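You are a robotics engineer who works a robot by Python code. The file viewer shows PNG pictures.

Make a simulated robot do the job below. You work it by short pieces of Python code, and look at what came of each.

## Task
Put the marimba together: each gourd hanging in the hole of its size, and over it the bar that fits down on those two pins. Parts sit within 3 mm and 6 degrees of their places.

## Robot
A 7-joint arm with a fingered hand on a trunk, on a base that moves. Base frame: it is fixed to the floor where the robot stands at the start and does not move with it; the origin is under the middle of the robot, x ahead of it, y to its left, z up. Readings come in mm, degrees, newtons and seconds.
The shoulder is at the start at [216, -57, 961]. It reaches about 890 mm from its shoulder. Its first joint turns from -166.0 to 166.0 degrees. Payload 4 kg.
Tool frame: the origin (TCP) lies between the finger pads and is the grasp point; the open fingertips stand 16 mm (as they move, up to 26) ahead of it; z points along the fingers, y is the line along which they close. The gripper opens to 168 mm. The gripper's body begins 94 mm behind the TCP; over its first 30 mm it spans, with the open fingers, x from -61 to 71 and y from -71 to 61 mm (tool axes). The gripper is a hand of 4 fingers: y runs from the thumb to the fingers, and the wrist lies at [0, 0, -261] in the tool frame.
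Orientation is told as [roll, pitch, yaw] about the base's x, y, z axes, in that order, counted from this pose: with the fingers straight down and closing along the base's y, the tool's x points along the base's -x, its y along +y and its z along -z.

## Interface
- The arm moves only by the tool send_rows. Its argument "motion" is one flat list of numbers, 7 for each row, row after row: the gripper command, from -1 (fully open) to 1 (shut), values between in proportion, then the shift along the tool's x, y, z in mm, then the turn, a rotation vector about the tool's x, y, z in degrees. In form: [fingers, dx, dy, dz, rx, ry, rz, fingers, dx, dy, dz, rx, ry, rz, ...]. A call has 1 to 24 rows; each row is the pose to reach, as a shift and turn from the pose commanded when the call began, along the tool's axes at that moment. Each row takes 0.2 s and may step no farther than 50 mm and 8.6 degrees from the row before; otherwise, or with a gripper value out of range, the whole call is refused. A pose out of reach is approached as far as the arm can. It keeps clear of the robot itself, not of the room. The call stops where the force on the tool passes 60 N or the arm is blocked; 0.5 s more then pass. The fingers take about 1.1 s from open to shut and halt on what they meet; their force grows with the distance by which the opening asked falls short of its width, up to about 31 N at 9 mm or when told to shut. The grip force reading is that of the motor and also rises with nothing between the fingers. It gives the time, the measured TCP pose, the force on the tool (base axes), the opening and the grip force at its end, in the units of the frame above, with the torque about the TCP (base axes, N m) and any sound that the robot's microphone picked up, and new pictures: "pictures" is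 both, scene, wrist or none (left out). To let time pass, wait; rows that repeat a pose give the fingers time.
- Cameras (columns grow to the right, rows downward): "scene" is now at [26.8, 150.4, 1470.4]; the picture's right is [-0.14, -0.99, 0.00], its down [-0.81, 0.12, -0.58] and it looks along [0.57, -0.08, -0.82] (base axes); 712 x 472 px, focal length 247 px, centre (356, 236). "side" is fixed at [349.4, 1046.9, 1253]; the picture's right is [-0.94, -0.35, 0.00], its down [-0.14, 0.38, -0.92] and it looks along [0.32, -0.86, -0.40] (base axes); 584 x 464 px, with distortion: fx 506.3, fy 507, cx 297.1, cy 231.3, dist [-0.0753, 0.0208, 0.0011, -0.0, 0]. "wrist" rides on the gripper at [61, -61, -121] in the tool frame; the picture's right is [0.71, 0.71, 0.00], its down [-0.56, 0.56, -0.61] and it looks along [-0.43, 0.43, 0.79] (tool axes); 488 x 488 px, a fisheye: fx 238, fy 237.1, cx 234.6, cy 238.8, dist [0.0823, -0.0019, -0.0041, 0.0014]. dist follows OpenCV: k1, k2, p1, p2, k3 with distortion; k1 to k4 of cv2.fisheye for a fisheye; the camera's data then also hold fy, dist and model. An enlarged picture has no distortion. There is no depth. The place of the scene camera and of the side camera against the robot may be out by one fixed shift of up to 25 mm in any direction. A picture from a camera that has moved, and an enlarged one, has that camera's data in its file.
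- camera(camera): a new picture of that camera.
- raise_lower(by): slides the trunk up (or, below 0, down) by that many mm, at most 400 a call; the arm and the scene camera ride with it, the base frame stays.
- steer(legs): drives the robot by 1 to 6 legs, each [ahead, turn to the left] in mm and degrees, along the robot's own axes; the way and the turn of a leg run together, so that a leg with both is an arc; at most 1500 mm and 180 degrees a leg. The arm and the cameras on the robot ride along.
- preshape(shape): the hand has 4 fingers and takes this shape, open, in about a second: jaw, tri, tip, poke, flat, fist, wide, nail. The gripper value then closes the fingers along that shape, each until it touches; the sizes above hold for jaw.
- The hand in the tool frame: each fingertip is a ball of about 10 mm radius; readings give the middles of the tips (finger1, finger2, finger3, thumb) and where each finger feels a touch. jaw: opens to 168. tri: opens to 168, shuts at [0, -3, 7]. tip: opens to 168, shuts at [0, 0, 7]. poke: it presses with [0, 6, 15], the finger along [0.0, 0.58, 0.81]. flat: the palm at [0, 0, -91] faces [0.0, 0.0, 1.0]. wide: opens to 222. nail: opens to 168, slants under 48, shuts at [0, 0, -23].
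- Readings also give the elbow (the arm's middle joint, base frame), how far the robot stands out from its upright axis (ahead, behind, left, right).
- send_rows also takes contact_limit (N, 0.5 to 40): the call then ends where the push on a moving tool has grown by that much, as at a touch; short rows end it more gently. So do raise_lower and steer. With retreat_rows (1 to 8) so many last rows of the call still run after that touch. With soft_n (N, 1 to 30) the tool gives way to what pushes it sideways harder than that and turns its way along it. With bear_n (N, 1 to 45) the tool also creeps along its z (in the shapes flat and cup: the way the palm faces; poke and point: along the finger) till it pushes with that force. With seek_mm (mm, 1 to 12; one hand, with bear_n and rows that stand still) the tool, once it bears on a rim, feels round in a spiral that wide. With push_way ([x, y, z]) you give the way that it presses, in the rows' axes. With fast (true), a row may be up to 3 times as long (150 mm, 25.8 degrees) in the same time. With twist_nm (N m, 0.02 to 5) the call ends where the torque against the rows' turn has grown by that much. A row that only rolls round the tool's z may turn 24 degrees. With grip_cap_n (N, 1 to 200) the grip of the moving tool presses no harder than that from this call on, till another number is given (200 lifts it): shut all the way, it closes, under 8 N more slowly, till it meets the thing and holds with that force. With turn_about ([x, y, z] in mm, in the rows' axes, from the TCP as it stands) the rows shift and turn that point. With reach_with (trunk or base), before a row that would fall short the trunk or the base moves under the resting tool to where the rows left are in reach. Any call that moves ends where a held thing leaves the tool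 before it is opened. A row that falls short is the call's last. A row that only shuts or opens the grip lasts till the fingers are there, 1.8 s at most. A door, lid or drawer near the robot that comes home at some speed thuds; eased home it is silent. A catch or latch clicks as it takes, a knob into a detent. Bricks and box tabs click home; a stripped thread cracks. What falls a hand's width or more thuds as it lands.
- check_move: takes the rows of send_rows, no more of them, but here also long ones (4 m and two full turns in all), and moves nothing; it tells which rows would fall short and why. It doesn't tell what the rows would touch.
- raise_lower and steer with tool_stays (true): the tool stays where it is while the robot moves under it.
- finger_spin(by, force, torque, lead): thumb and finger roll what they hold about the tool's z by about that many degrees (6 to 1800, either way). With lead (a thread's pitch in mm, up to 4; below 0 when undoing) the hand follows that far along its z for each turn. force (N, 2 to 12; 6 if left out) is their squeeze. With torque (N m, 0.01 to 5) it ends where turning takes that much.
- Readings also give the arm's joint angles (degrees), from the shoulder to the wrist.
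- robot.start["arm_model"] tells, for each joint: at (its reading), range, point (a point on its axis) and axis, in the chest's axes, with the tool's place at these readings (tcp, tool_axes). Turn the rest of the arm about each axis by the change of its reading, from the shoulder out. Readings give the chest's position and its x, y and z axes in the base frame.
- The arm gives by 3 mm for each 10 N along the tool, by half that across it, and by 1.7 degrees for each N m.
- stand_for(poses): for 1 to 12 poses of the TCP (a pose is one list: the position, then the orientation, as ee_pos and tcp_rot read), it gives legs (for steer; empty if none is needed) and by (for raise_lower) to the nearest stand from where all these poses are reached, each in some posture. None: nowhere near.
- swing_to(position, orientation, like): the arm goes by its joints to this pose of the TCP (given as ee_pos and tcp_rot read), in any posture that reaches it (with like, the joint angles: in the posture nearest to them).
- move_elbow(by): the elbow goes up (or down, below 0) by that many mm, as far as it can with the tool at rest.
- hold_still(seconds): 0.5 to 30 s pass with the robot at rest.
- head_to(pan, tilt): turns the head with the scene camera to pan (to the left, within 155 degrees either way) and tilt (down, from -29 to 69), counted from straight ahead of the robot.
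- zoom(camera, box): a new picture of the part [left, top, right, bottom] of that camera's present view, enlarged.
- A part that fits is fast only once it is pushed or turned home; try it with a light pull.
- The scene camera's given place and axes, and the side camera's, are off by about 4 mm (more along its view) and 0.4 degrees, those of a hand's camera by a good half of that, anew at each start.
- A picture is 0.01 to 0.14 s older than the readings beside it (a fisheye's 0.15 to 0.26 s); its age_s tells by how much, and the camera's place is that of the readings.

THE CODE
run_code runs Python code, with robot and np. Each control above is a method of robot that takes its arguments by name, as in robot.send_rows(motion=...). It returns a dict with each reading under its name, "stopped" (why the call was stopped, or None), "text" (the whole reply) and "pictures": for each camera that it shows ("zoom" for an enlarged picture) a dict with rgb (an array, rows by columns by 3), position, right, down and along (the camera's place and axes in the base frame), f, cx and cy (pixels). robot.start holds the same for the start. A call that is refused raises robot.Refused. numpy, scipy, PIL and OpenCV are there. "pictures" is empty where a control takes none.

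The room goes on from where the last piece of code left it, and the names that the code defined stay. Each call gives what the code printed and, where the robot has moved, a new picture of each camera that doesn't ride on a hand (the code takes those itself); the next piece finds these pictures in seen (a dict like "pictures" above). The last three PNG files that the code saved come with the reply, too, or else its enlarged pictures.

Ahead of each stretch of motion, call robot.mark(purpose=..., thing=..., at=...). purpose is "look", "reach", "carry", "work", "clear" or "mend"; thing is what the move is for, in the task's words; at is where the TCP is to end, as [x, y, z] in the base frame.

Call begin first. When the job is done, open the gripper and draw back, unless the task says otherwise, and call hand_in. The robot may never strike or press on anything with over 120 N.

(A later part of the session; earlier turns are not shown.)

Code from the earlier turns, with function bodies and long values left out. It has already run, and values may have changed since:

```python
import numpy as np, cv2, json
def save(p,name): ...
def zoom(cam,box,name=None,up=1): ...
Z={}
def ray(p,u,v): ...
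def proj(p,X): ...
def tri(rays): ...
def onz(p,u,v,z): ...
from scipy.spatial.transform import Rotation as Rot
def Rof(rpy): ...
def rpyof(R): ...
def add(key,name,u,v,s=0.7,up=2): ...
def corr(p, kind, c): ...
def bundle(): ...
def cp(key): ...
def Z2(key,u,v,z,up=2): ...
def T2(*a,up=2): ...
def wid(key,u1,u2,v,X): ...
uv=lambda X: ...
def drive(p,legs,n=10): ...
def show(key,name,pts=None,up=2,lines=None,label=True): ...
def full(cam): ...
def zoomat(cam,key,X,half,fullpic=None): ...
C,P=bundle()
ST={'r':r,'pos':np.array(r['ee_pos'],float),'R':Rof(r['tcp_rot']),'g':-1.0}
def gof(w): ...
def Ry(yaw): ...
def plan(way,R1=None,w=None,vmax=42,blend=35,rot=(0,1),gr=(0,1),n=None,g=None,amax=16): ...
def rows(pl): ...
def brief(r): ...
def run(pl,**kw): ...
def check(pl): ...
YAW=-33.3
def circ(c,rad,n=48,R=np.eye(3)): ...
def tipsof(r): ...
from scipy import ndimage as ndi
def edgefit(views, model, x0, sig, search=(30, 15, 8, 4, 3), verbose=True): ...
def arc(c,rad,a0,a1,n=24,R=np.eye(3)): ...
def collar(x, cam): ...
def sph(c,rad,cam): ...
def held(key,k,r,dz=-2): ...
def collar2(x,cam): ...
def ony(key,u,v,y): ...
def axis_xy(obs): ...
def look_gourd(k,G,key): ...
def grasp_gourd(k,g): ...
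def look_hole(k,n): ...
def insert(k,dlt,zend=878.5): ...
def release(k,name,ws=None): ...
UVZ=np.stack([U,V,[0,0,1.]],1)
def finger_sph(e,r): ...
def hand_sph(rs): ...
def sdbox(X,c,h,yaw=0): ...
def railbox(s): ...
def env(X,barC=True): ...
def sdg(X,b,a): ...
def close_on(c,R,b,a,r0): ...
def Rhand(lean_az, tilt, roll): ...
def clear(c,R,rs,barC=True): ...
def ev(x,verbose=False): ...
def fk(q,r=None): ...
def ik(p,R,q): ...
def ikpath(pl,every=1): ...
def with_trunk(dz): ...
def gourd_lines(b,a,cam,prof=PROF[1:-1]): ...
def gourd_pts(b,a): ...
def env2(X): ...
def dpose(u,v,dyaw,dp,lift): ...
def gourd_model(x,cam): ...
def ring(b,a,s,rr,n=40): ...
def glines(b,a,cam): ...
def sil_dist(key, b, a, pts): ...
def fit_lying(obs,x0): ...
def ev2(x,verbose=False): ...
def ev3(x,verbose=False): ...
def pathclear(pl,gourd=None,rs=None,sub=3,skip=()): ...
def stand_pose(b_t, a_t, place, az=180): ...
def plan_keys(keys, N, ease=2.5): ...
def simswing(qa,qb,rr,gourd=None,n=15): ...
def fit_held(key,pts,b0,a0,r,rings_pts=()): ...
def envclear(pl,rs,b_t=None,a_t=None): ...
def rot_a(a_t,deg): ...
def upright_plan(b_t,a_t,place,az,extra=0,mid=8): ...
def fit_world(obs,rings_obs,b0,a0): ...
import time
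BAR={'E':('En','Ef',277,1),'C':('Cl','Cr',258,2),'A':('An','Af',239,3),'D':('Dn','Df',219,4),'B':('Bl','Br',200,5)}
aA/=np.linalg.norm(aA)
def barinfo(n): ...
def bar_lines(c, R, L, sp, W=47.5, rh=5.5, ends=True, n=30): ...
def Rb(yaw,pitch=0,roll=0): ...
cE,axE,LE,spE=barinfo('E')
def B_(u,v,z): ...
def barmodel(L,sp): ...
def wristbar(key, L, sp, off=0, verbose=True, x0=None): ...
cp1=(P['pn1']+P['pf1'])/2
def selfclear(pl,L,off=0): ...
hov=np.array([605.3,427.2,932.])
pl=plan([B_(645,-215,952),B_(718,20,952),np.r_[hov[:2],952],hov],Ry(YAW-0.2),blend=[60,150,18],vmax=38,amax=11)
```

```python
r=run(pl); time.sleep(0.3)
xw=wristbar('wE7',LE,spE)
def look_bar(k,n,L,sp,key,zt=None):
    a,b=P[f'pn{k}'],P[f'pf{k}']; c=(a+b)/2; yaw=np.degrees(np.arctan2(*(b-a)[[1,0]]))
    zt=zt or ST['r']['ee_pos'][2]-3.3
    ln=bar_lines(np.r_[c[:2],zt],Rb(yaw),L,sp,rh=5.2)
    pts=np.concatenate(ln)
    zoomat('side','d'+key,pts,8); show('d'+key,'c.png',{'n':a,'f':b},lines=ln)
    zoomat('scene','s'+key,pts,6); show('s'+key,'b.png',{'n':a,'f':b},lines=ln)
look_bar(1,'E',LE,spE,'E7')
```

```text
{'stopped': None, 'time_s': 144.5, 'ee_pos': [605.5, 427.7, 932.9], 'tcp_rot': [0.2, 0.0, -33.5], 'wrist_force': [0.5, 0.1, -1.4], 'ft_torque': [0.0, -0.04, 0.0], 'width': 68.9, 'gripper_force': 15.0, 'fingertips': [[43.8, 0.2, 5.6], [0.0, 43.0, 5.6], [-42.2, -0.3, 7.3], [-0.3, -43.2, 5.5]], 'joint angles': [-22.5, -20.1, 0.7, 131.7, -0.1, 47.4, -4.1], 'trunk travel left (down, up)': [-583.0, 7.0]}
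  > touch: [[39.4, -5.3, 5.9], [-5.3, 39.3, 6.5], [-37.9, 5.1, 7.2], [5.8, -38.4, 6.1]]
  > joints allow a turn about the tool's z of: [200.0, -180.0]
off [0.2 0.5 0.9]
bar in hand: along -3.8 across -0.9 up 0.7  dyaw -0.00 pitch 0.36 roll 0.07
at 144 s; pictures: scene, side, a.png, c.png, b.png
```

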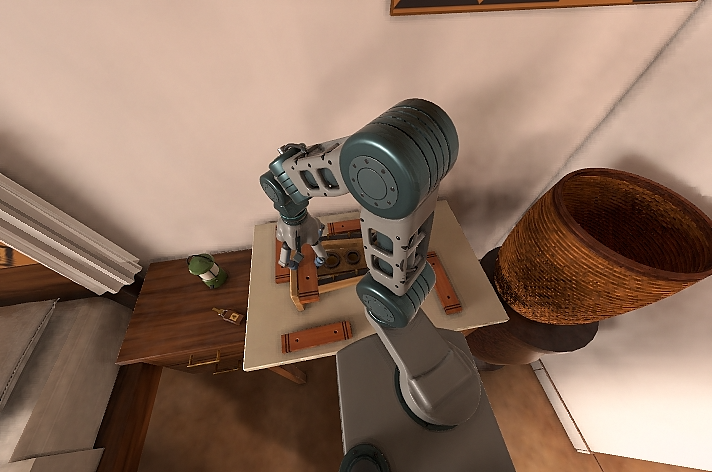

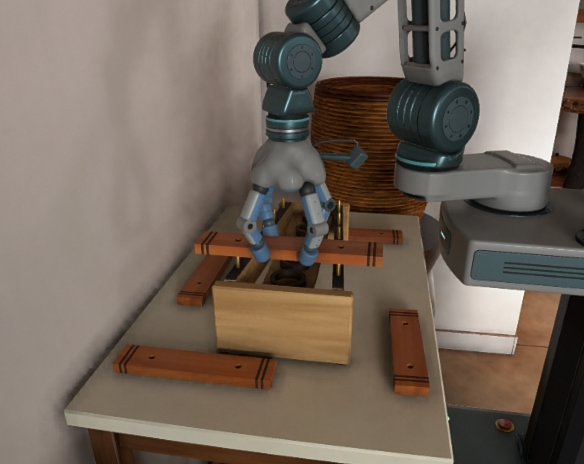

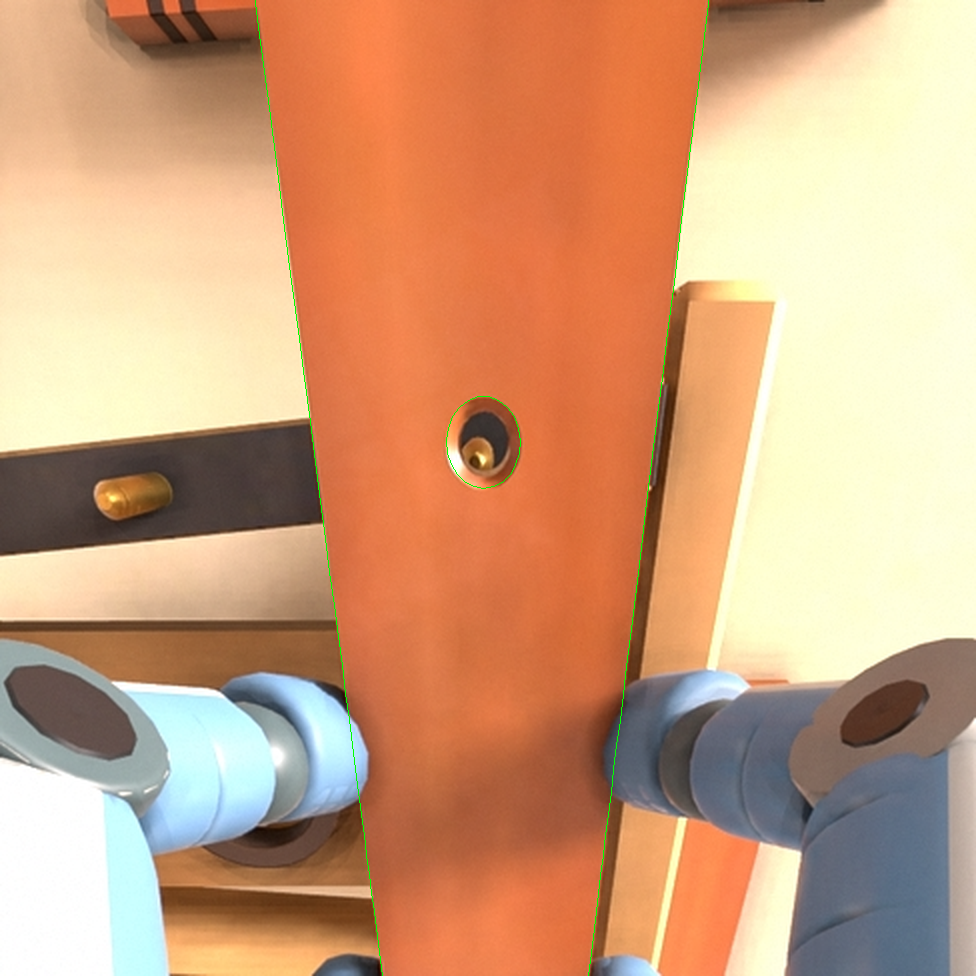

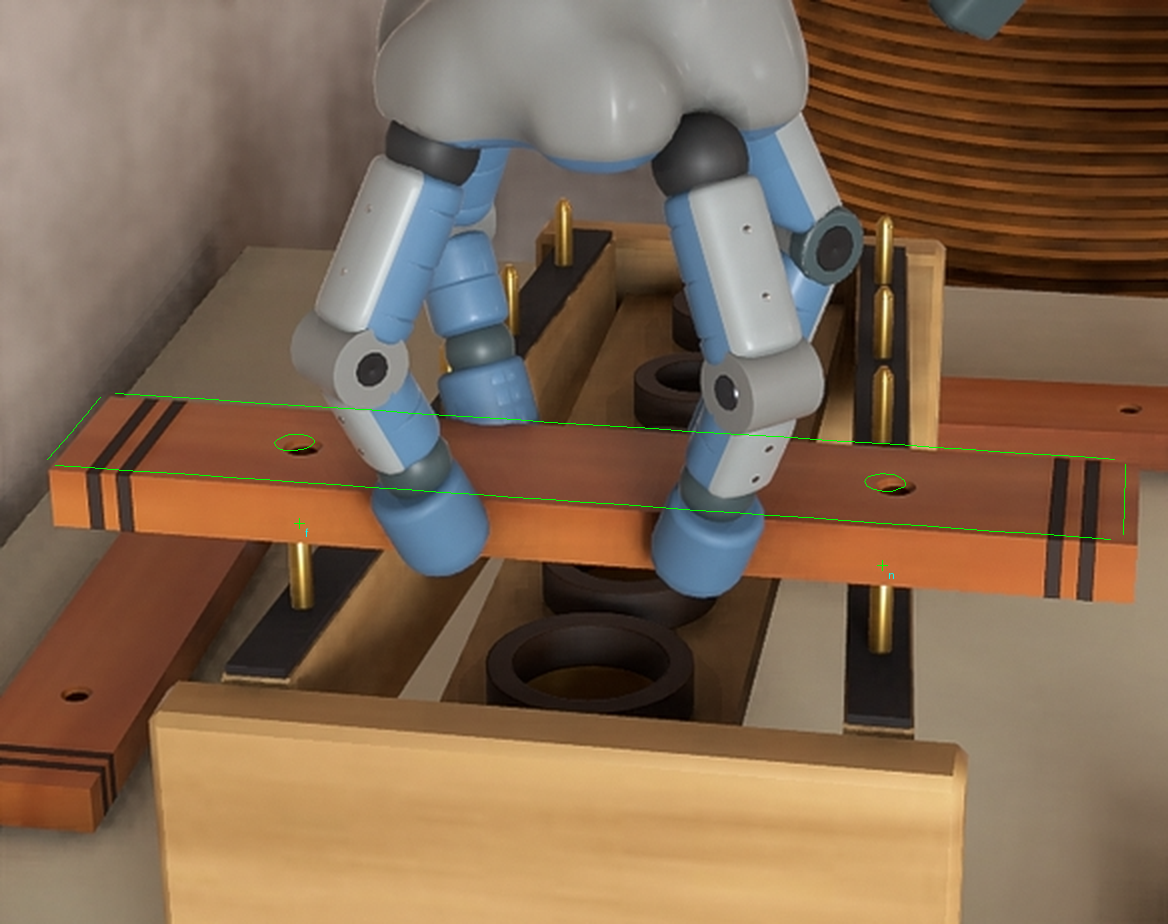

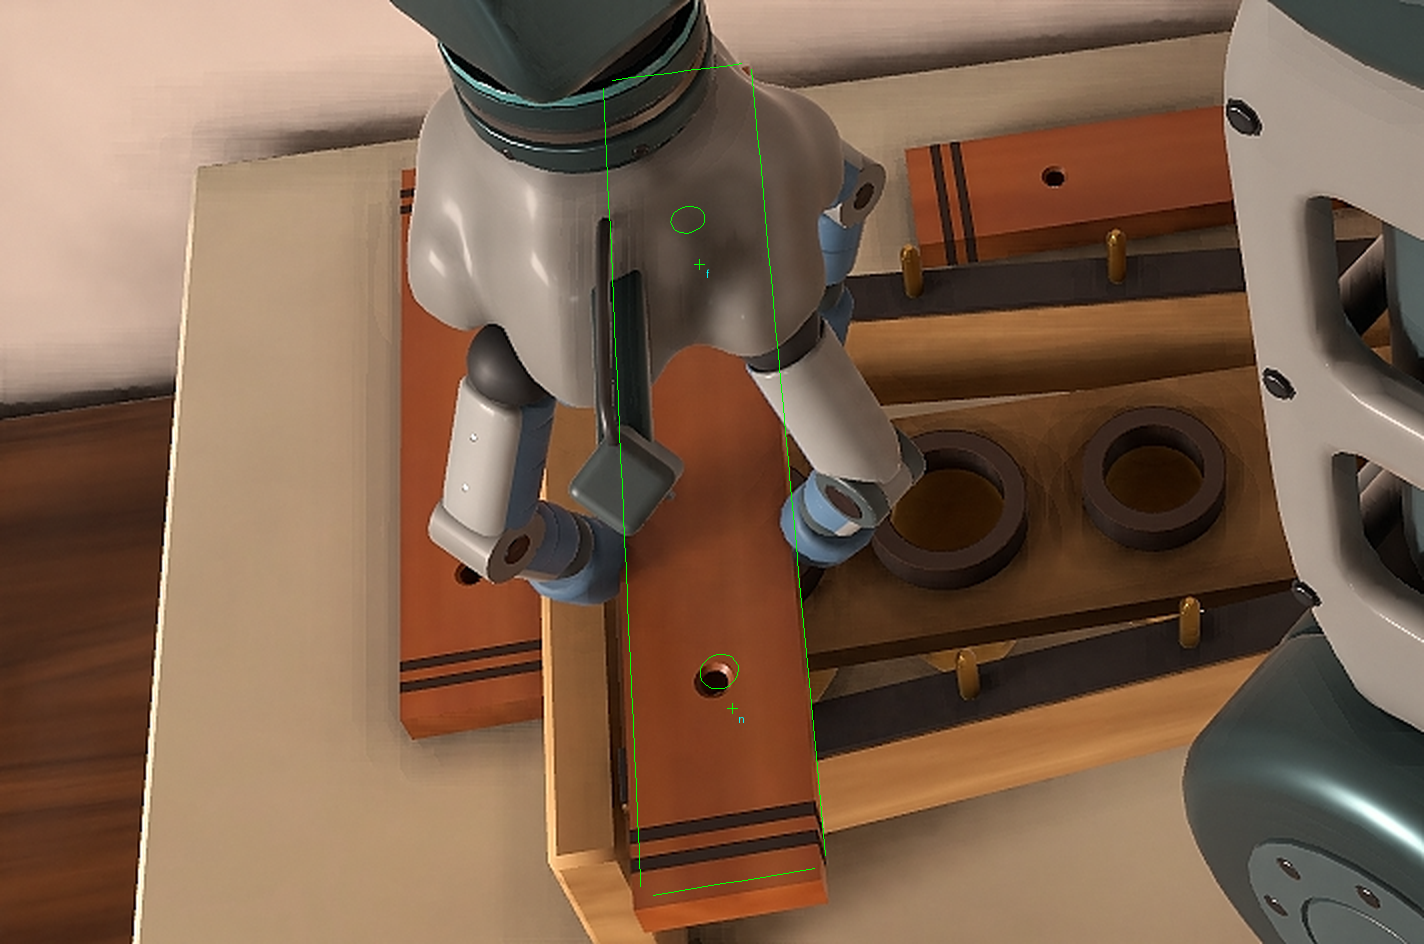

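```python
def fit_bar(k,L,sp,key,zt=None,x0=None):
    a,b=P[f'pn{k}'],P[f'pf{k}']; c=(a+b)/2; yaw=np.degrees(np.arctan2(*(b-a)[[1,0]]))
    zt=zt or ST['r']['ee_pos'][2]-3.8
    m=lambda x,cam: bar_lines(x[:3],Rb(x[3],x[4],0),x[5],x[6],W=47.5,rh=5.2,n=50)
    x=edgefit(['d'+key,'s'+key],m,np.r_[c[:2],zt,yaw,0,L,sp] if x0 is None else x0,[5,5,3,2,1,1,.5],search=(9,6,4,3,2),verbose=True)
    ax=Rb(yaw); d=ax.T@(x[:3]-np.r_[c[:2],0])
    print('bar minus pins: along %.1f across %.1f  top z %.1f dyaw %.2f pitch %.2f'%(d[0],d[1],d[2],x[3]-yaw,x[4]))
    show('d'+key,'c.png',{'n':a,'f':b},lines=m(x,None)); show('s'+key,'b.png',{'n':a,'f':b},lines=m(x,None))
    return x,np.r_[c[:2]-x[:2],0],yaw-x[3]
x,d,dy=fit_bar(1,LE,spE,'E7')
hw=xw[:3]-Rb(*xw[3:6])@[spE/2,0,0]
pw=Z2('wE7n',478,458,hw[2]-(x[2]-906)); print('wrist: pin minus hole',Rb(11.6).T@(pw-hw))
```

```text
fit [603.95, 429.25, 929.15, 11.08, 0.28, 279.25, 155.96] n 255 med 0.26
bar minus pins: along -2.2 across 1.2  top z 929.2 dyaw -0.46 pitch 0.28
wrist: pin minus hole [  2.6  -1.2 -23.2]
at 144 s; pictures: c.png, b.png
```

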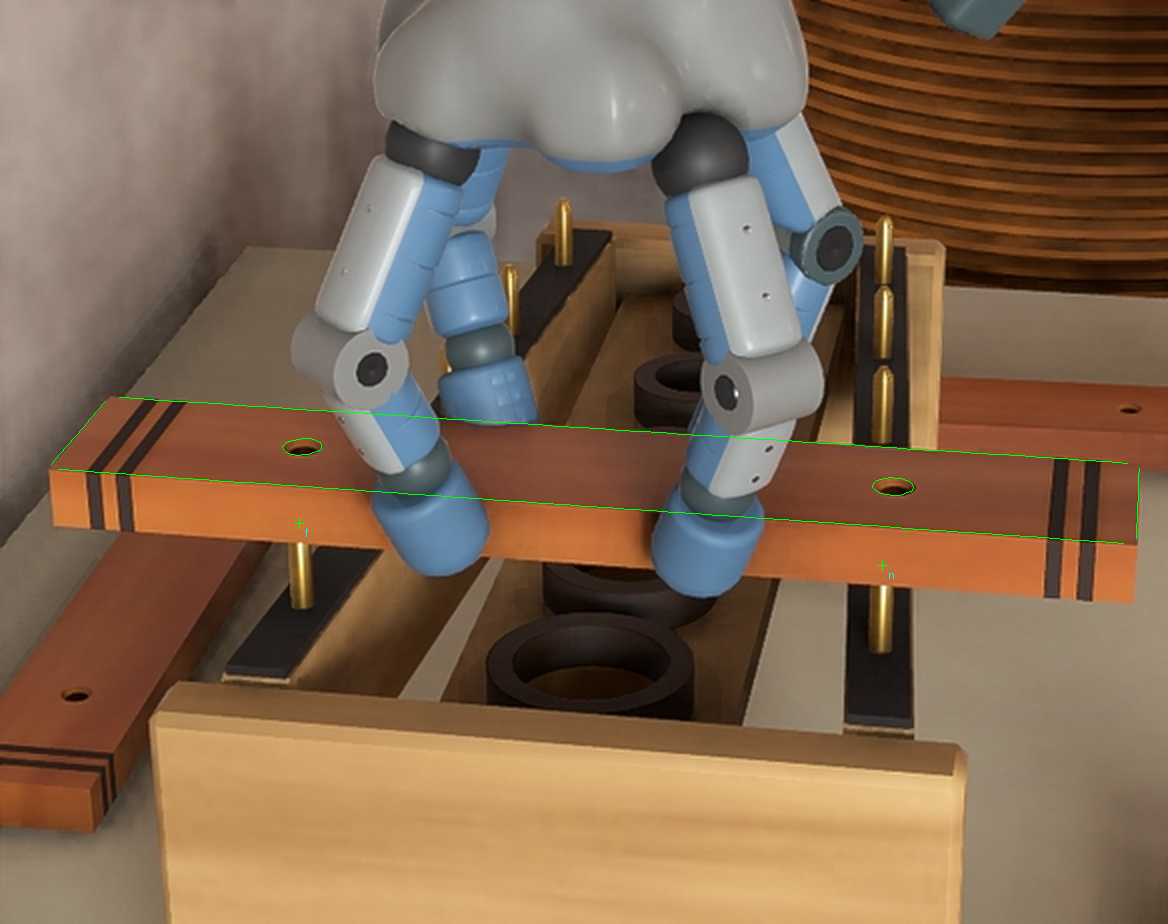

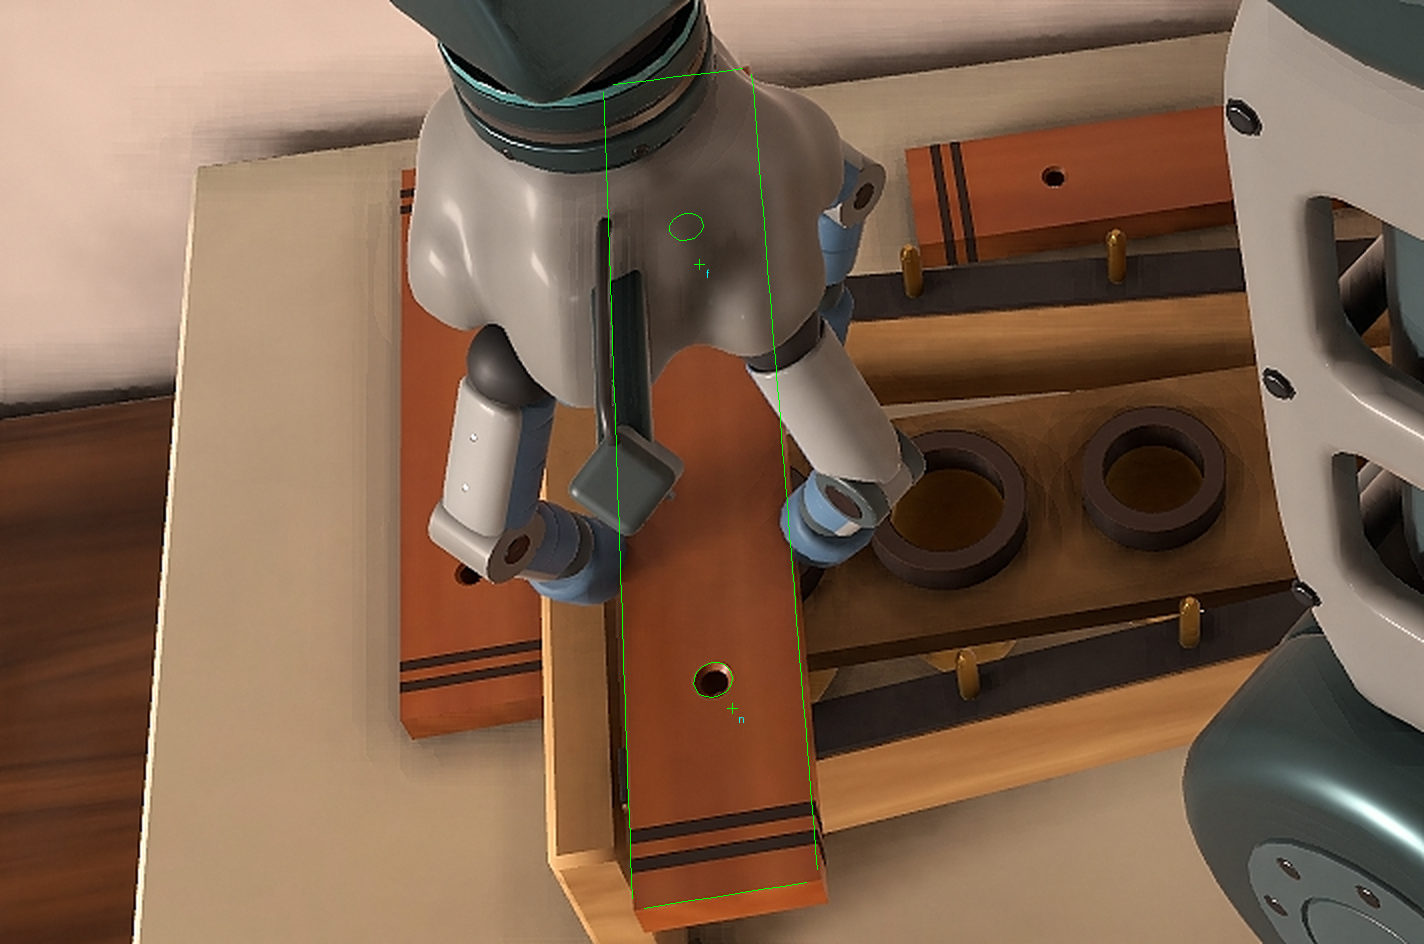

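```python
def lower_bar(d,dy,zend,lim=6,z1=-3):
    R1=Rot.from_euler('z',dy,degrees=True).as_matrix()@ST['R']; p0=ST['pos']+d
    zs=list(np.linspace(p0[2]+z1,zend,max(2,int(np.ceil((p0[2]+z1-zend)/4.8))+1)))
    pl=[(p0+[0,0,-0.5],R1,1.0)]+[(np.r_[p0[:2],z],R1,1.0) for z in zs]
    return run(pl,contact_limit=lim)
d=Rb(11.6)@np.array([2.2,-1.0,0])
r=lower_bar(d,0.4,900.0); time.sleep(0.3)
xw=wristbar('wE8',LE,spE)
look_bar(1,'E',LE,spE,'E8')
```

```text
{'stopped': None, 'time_s': 146.8, 'ee_pos': [607.5, 426.4, 901.8], 'tcp_rot': [0.1, -0.2, -33.1], 'wrist_force': [2.7, 0.1, -0.7], 'ft_torque': [0.0, -0.04, -0.04], 'width': 68.9, 'gripper_force': 15.2, 'fingertips': [[43.5, 0.4, 5.0], [0.0, 43.0, 5.6], [-42.2, -0.3, 7.3], [-0.3, -43.2, 5.5]], 'joint angles': [-22.3, -20.1, 5.6, 133.8, 0.1, 40.4, -4.7], 'trunk travel left (down, up)': [-583.0, 7.0]}
  > touch: [[38.7, -5.1, 6.0], [-5.5, 38.5, 6.8], [-38.9, 5.3, 7.0], [5.8, -39.4, 5.7]]
  > joints allow a turn about the tool's z of: [200.0, -180.0]
off [-0.2 -0.3  1.8]
bar in hand: along -3.0 across -1.3 up 1.2  dyaw -0.06 pitch 0.13 roll -0.32
at 147 s; pictures: scene, side, a.png, c.png, b.png
```

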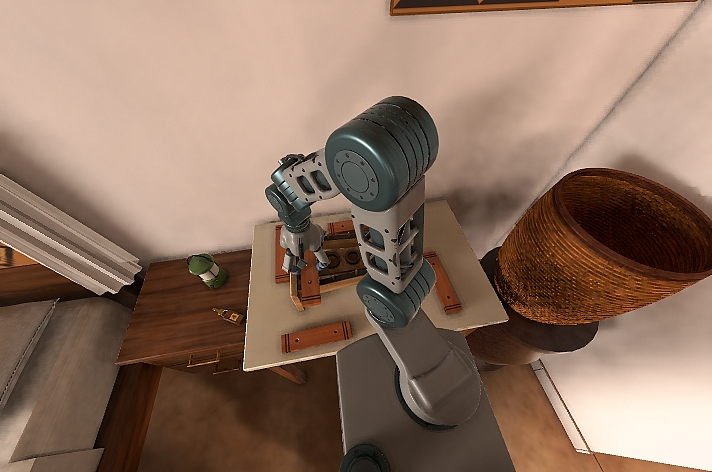

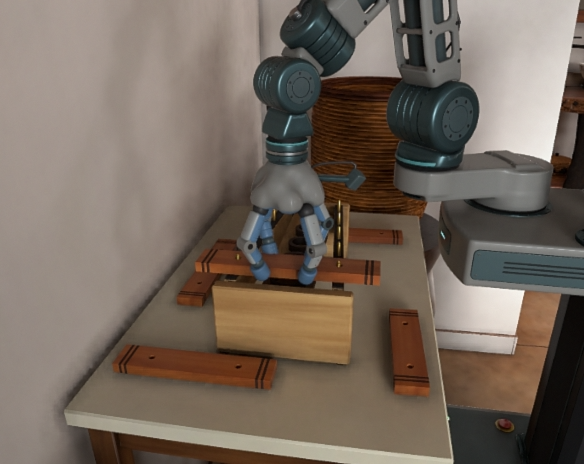

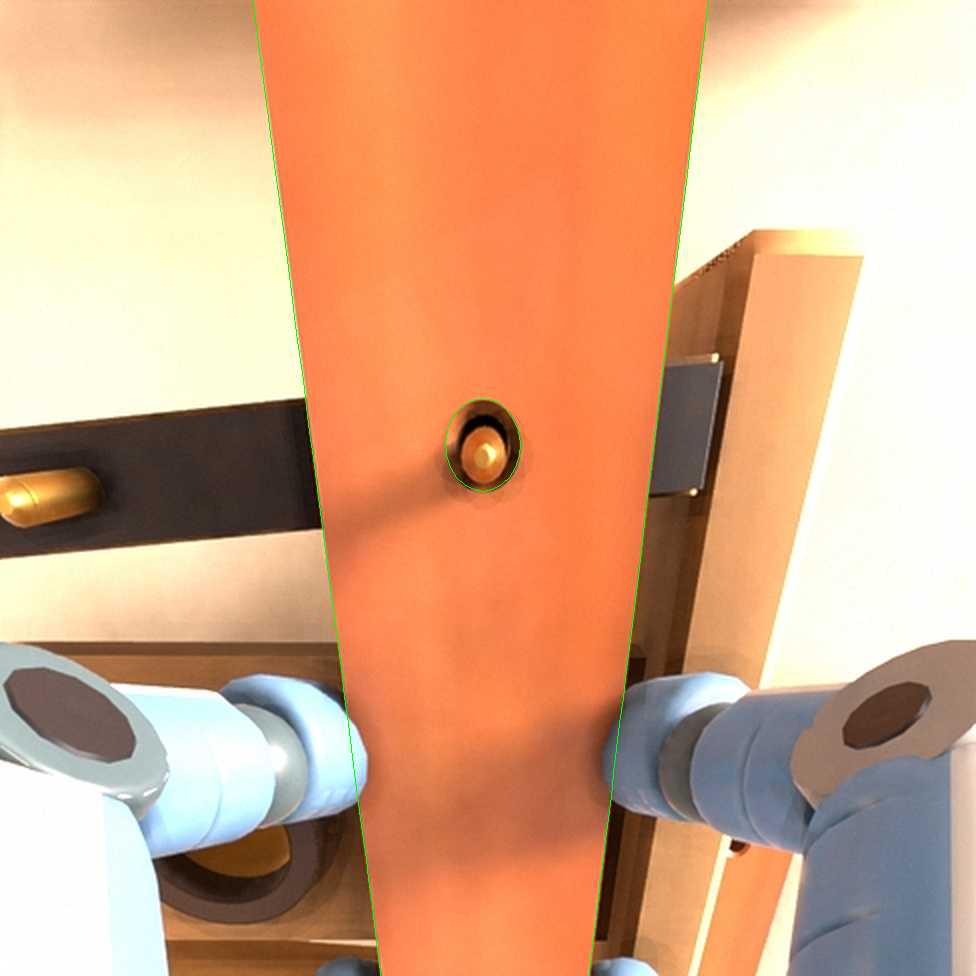

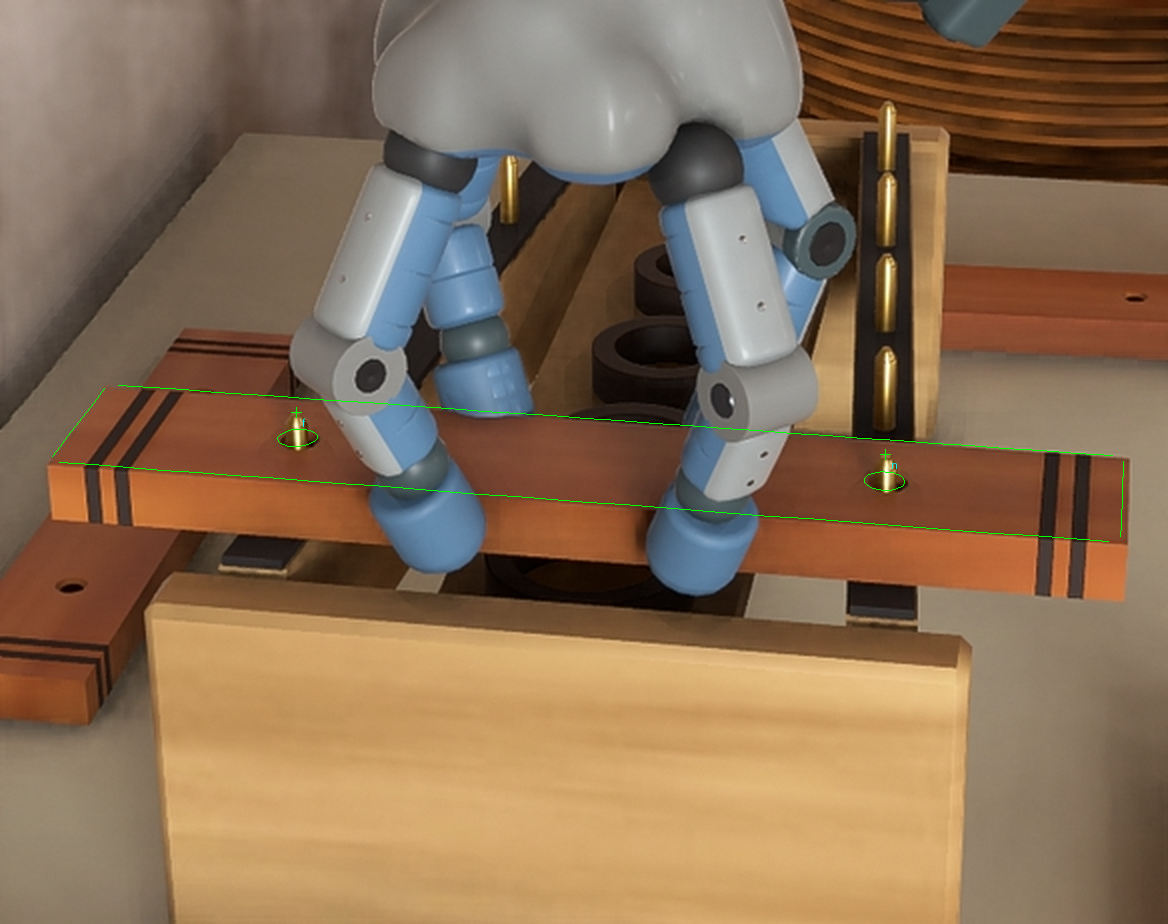

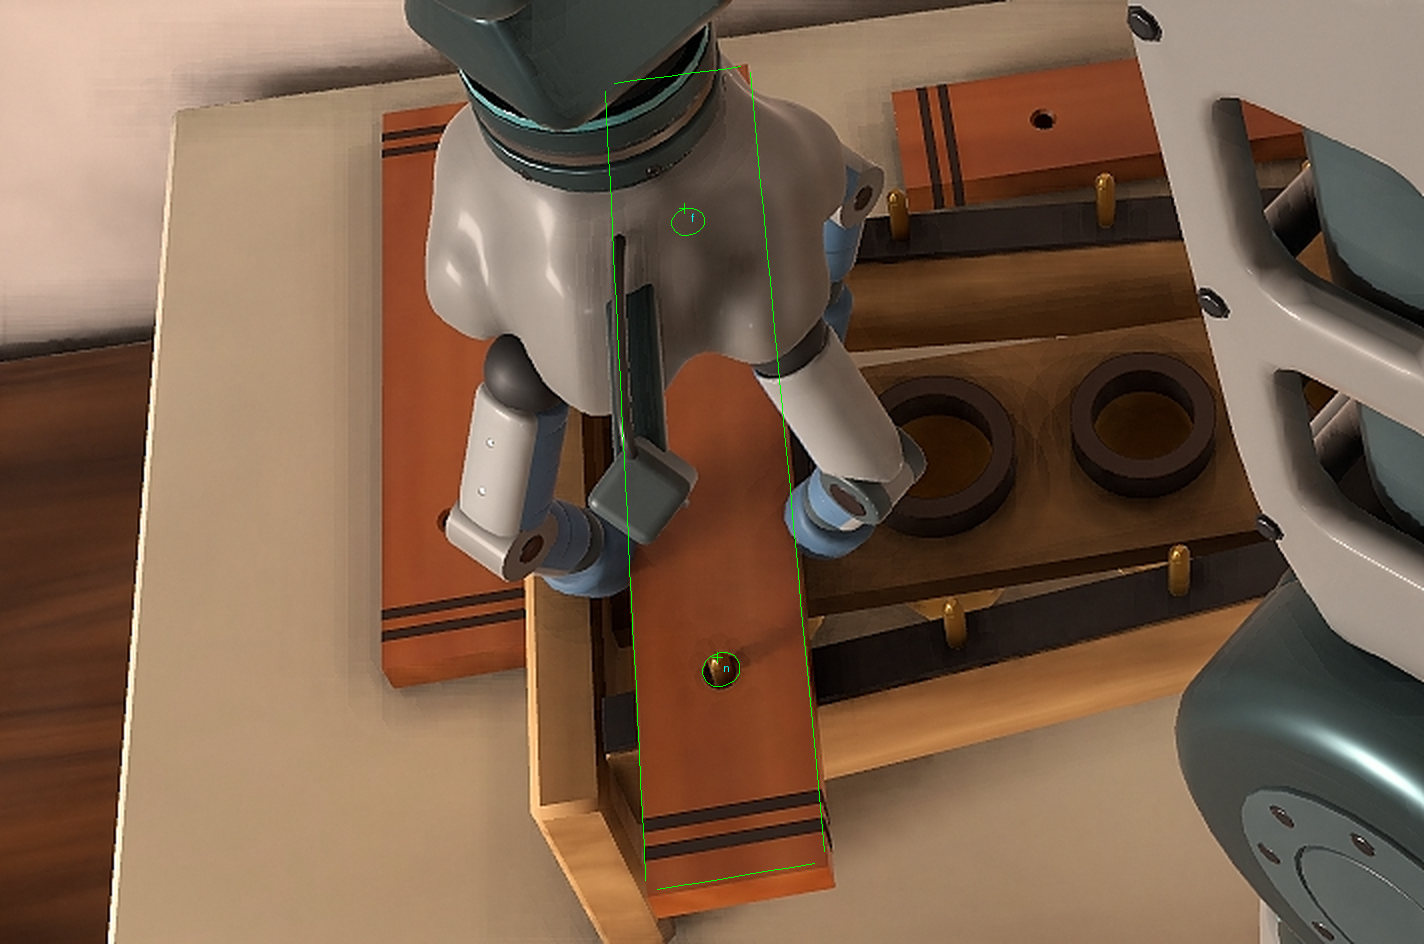

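```python
BARPOS={}
for n in BAR:
    c,ax,L,sp=barinfo(n); BARPOS[n]=(np.r_[c[:2],765.8],ax,L)
def placed(n):
    k=BAR[n][3]; c=(P[f'pn{k}']+P[f'pf{k}'])/2; BARPOS[n]=(np.r_[c[:2],890.],11.7,BAR[n][2]+1)
placed('E')
def env2(X):
    d=env(X,False)
    for n,(c,ax,L) in BARPOS.items(): d['bar'+n]=sdbox(X,UVZ.T@c,np.array([L/2,24,8]),ax-11.235)
    return d
robot.mark(purpose='clear',thing='longest bar',at=(ST['pos']+[0,0,45]).tolist())
p0=ST['pos']+[0,0,1.5]
r=run([(p0,ST['R'],gof(76)),(p0,ST['R'],gof(86))])
cA,axA,LA,spA=barinfo('A'); OFFA=55
gA=cA+OFFA*aA; hov=np.r_[gA[:2]+[-.5,-1.5],814]
pl=plan([np.r_[p0[:2],950],np.r_[hov[:2]+8*aA[:2],950],hov],Ry(axA-45),w=90,blend=[22,60],gr=(0.2,0.8),vmax=42)
check(pl); pathclear(pl)
for i in range(len(pl)):
    Pp,s=hand_sph([55]*4); X=(pl[i][0]+Pp@pl[i][1].T)@UVZ; print(np.round(uv(pl[i][0])),{k:round(float((v-s).min())) for k,v in env2(X).items() if (v-s).min()<20})
```

```text
{'stopped': None, 'time_s': 147.8, 'ee_pos': [607.8, 426.7, 902.3], 'tcp_rot': [0.1, 0.0, -33.1], 'wrist_force': [0.1, 0.6, 1.0], 'ft_torque': [-0.01, -0.01, -0.01], 'width': 86.6, 'gripper_force': 0.1, 'fingertips': [[52.9, -0.2, 6.7], [0.1, 52.7, 5.3], [-53.0, 1.0, 7.5], [0.4, -53.2, 6.6]], 'joint angles': [-22.2, -20.1, 5.4, 133.7, -0.1, 40.7, -4.9], 'trunk travel left (down, up)': [-583.0, 7.0]}
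  > joints allow a turn about the tool's z of: [200.0, -180.0]
off [0.1 0.  0.8]
12 rows every row is in reach
fingertips at the last pose, as now bent (base frame): [[713.0, 593.0, 809.0], [787.0, 609.0, 809.0], [802.0, 535.0, 808.0], [729.0, 520.0, 808.0]]
{'table': (39.3, 11), 'endL': (6.1, 11), 'railf': (20.4, 0), 'railn': (22.0, 0), 'shelf': (30.0, 0), 'pins': (19.6, 0), 'barE': (2.7, 0), 'barA': (26.4, 11)}
[679. 300. 911.] {'endL': 16, 'pins': 20, 'barE': 5}
[680. 300. 935.] {}
[707. 316. 950.] {}
[741. 336. 950.] {}
[775. 356. 950.] {}
[810. 376. 950.] {}
[842. 395. 941.] {}
[858. 405. 908.] {}
[857. 406. 868.] {'barE': 15}
[856. 406. 838.] {'endL': 9, 'barE': 9}
[855. 406. 820.] {'endL': 6, 'barE': 13}
[854. 406. 814.] {'endL': 6, 'barE': 17}
at 148 s; pictures: scene, side
```

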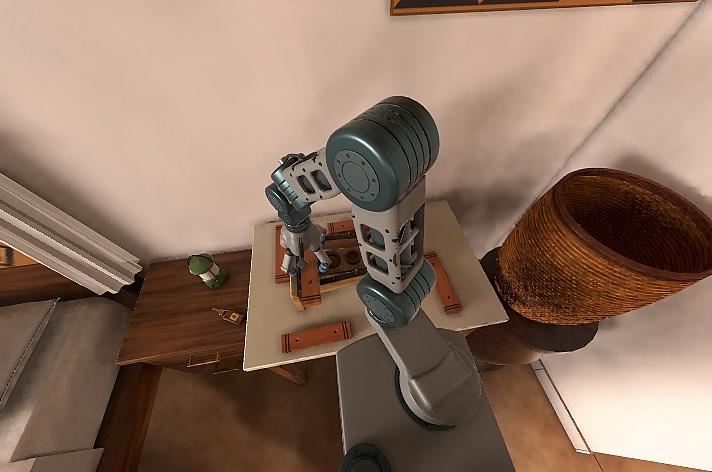

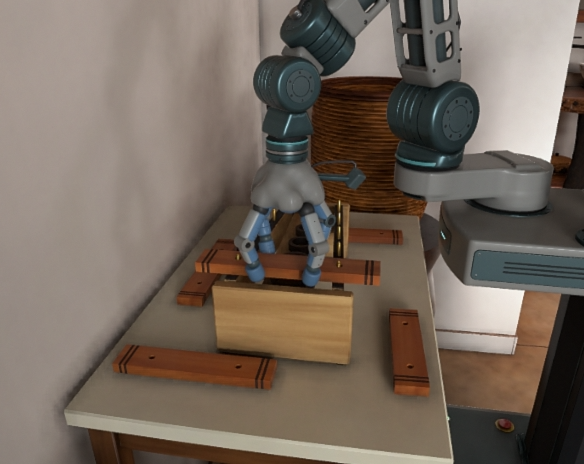

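```python
hov=np.r_[gA[:2]+[0.5,-1.0],814]
pl=plan([np.r_[p0[:2],950],B_(868,420,950),B_(864,416,845),hov],Ry(axA-45),w=88,blend=[22,55,20],gr=(0.2,0.8),vmax=40,amax=14)
pathclear(pl)
robot.mark(purpose='reach',thing='middle bar',at=[float(gA[0]),float(gA[1]),777.])
r=run(pl); time.sleep(0.3)
Z['wA']=full('wrist'); show('wA','a.png',{},lines=bar_lines(cA,Rb(axA),LA,spA))
zoomat('side','dA',np.concatenate(bar_lines(cA,Rb(axA),LA,spA)+[[cA+[0,0,140]]]),10); show('dA','b.png',{},lines=bar_lines(cA,Rb(axA),LA,spA))
zoomat('wrist','wA2',np.array([cA,cA+aA*100,cA-aA*20]),55)
x=edgefit(['wA2'],barmodel(LA,spA),np.r_[cA+[-3.5,-2,4],axA,0,0,47.5,5.15],[8,8,5,3,.01,.01,.02,.05],search=(14,9,6,4,3))
show('wA2','c.png',{},lines=barmodel(LA,spA)(x,None)); print(Rb(axA).T@(x[:3]-cA), Rb(axA).T@(x[:3]-r['ee_pos']))
```

```text
{'table': (39.3, 12), 'endL': (7.4, 12), 'railf': (20.2, 0), 'railn': (21.9, 0), 'shelf': (29.7, 0), 'pins': (19.6, 0), 'barE': (2.7, 0), 'barA': (26.2, 12)}
{'stopped': None, 'time_s': 150.7, 'ee_pos': [758.7, 564.4, 814.7], 'tcp_rot': [0.0, 0.0, -33.1], 'wrist_force': [0.1, 0.4, 0.2], 'ft_torque': [0.01, 0.0, 0.01], 'width': 87.9, 'gripper_force': 0.0, 'fingertips': [[52.9, 0.2, 7.0], [0.1, 52.7, 5.3], [-53.0, 1.0, 7.5], [0.2, -52.8, 6.4]], 'joint angles': [-25.8, -11.2, 52.8, 76.2, -0.1, 50.8, -10.2], 'trunk travel left (down, up)': [-583.0, 7.0]}
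  > joints allow a turn about the tool's z of: [190.0, -170.0]
off [-1.1 -0.9  0.7]
fit [701.78, 548.07, 772.59, 12.19, -0.0, -0.0, 47.5, 3.54] n 74 med 0.23
[-5.  -5.7 -1.3] [-59.1  -4.  -42.1]
at 151 s; pictures: scene, side, a.png, b.png, c.png
```

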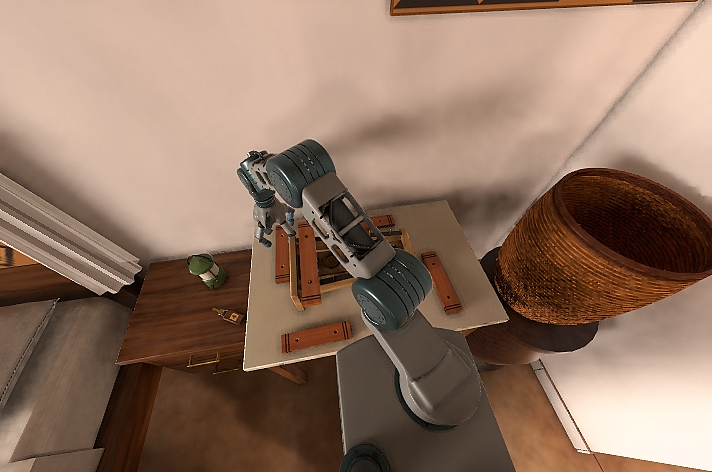

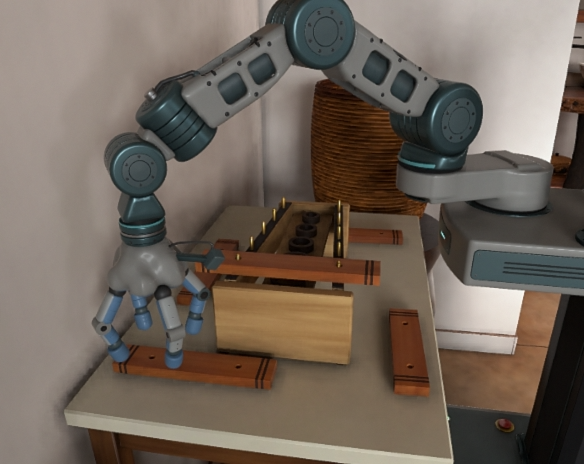

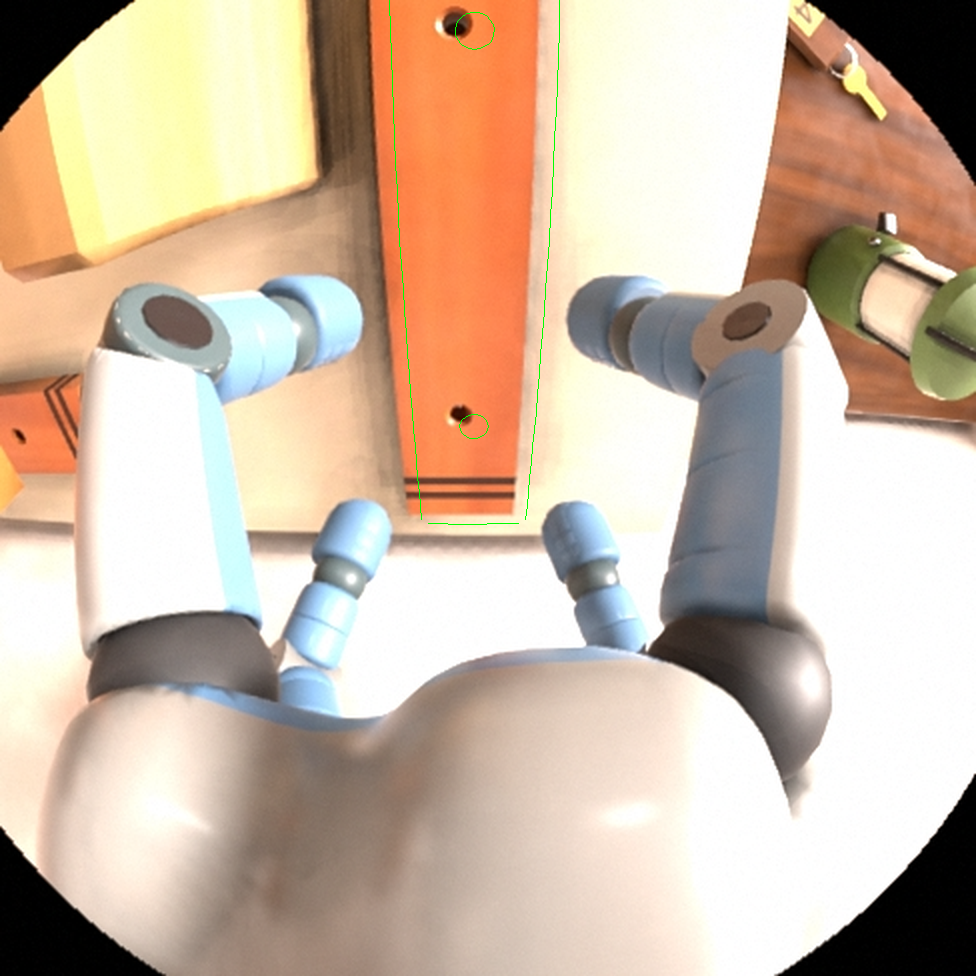

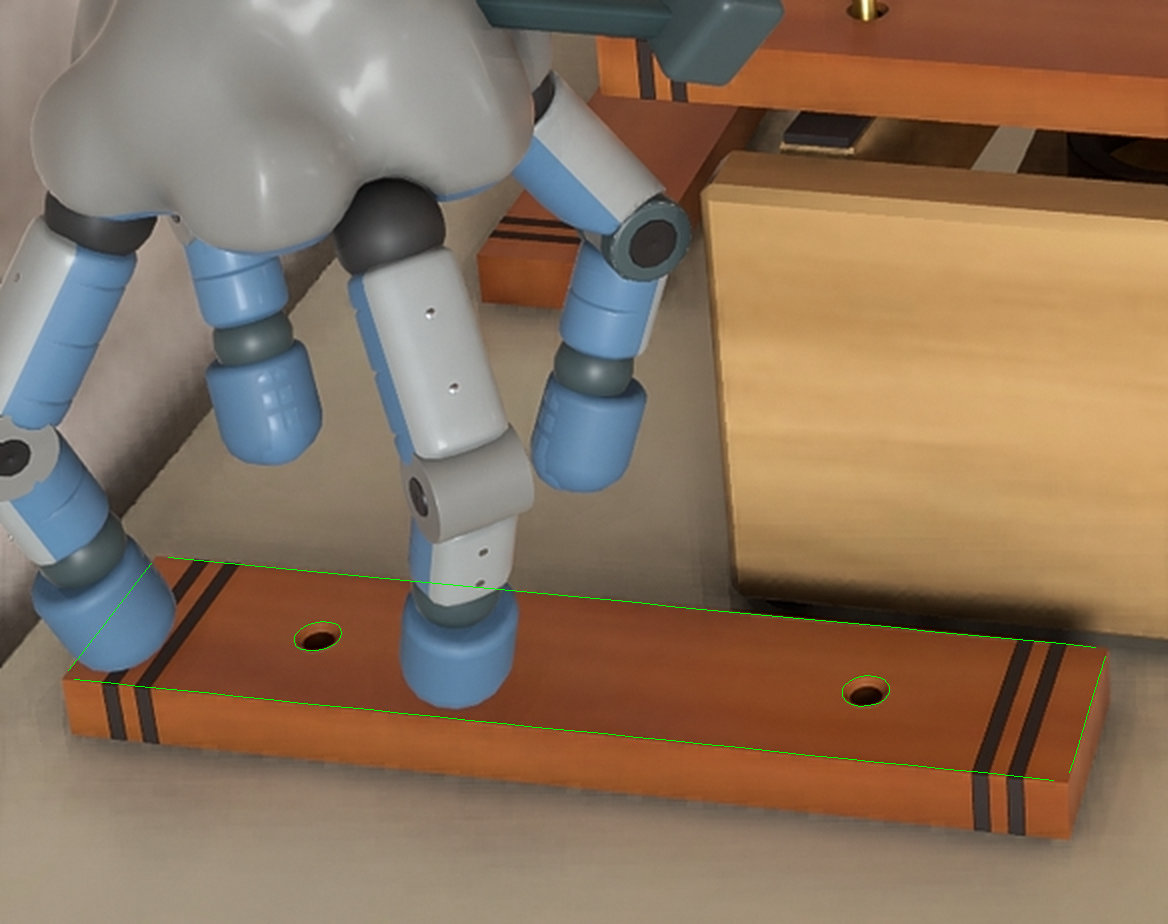

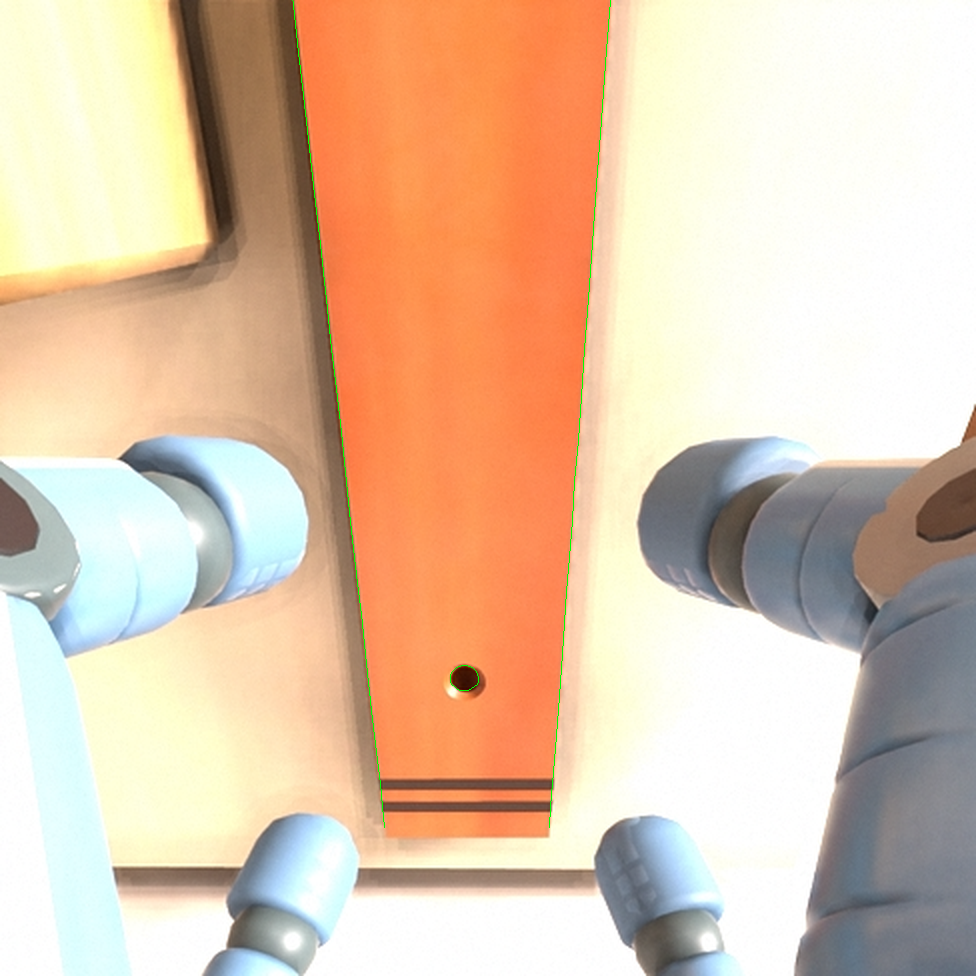

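```python
def hoverbar(key,n,off=0,flip=False):
    c,ax,L,sp=barinfo(n); r=ST['r']; p=np.array(r['ee_pos']); R=Rof(r['tcp_rot'])
    a=R@np.array([-1,1,0])/2**.5; yaw=np.degrees(np.arctan2(a[1],a[0])); yb=ax if abs((ax-yaw+180)%360-180)<90 else ax+180
    f=full('wrist')
    zoomat('wrist',key+'n',np.array([c-a*(sp/2+10),c-a*(sp/2-40)]),45,f)
    zoomat('wrist',key+'f',np.array([c+a*(sp/2+15),c+a*(sp/2-40)]),38,f)
    m=lambda x,cam: bar_lines(x[:3],Rb(x[3],x[4],0),L,sp,W=x[5],rh=5.15,ends=False,n=60)
    x0=np.r_[c-3.5*a+[0,0,2],yb,0,47.5]
    # first the edges and holes coarsely, then finely
    x=edgefit([key+'n',key+'f'],lambda x,cam: m(x,cam)[:2],x0,[8,8,5,3,.3,.05],search=(30,16,8,4),verbose=False)
    for k,sg in ((key+'n',-1),(key+'f',1)):
        q=proj(cp(k),x[:3]+sg*a*sp/2)[0]; im=ndi.gaussian_filter(Z[k]['rgb'][...,0].astype(float),3); yy,xx=np.mgrid[:im.shape[0],:im.shape[1]]
        im[np.hypot(xx-q[0],yy-q[1])>45]=999; j=np.unravel_index(im.argmin(),im.shape); h=onz(cp(k),j[1],j[0],x[2]-2.5); x0[:2]+=a[:2]*((h-(x[:3]+sg*a*sp/2))@a)/2
    x[:2]+=x0[:2]-(c-3.5*a)[:2]
    def mh(x,cam):
        L_=m(x,cam); out=L_[:2]
        for sg in(-1,1):
            h=x[:3]+Rb(x[3],x[4])@[sg*sp/2,0,0]; out.append(circ(h,5.15,30))
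        return out
    x=edgefit([key+'n',key+'f'],mh,x,[3,3,4,2,.5,.5],search=(4,3,3),verbose=False)
    show(key+'n','a.png',lines=m(x,None)); show(key+'f','b.png',lines=m(x,None))
    d=Rb(yaw).T@(x[:3]-p); print('bar minus hand: along %.1f across %.1f up %.1f dyaw %.2f pitch %.2f W %.1f top z %.1f'%(d[0],d[1],d[2],(x[3]-yaw+180)%360-180,x[4],x[5],x[2])); return x,d,(x[3]-yaw+180)%360-180,Rb(yaw)
x,d,dy,Rh=hoverbar('wA3','A')
```

```text
bar minus hand: along -57.9 across -4.2 up -42.2 dyaw 0.29 pitch -0.23 W 47.5 top z 772.5
at 151 s; pictures: a.png, b.png
```

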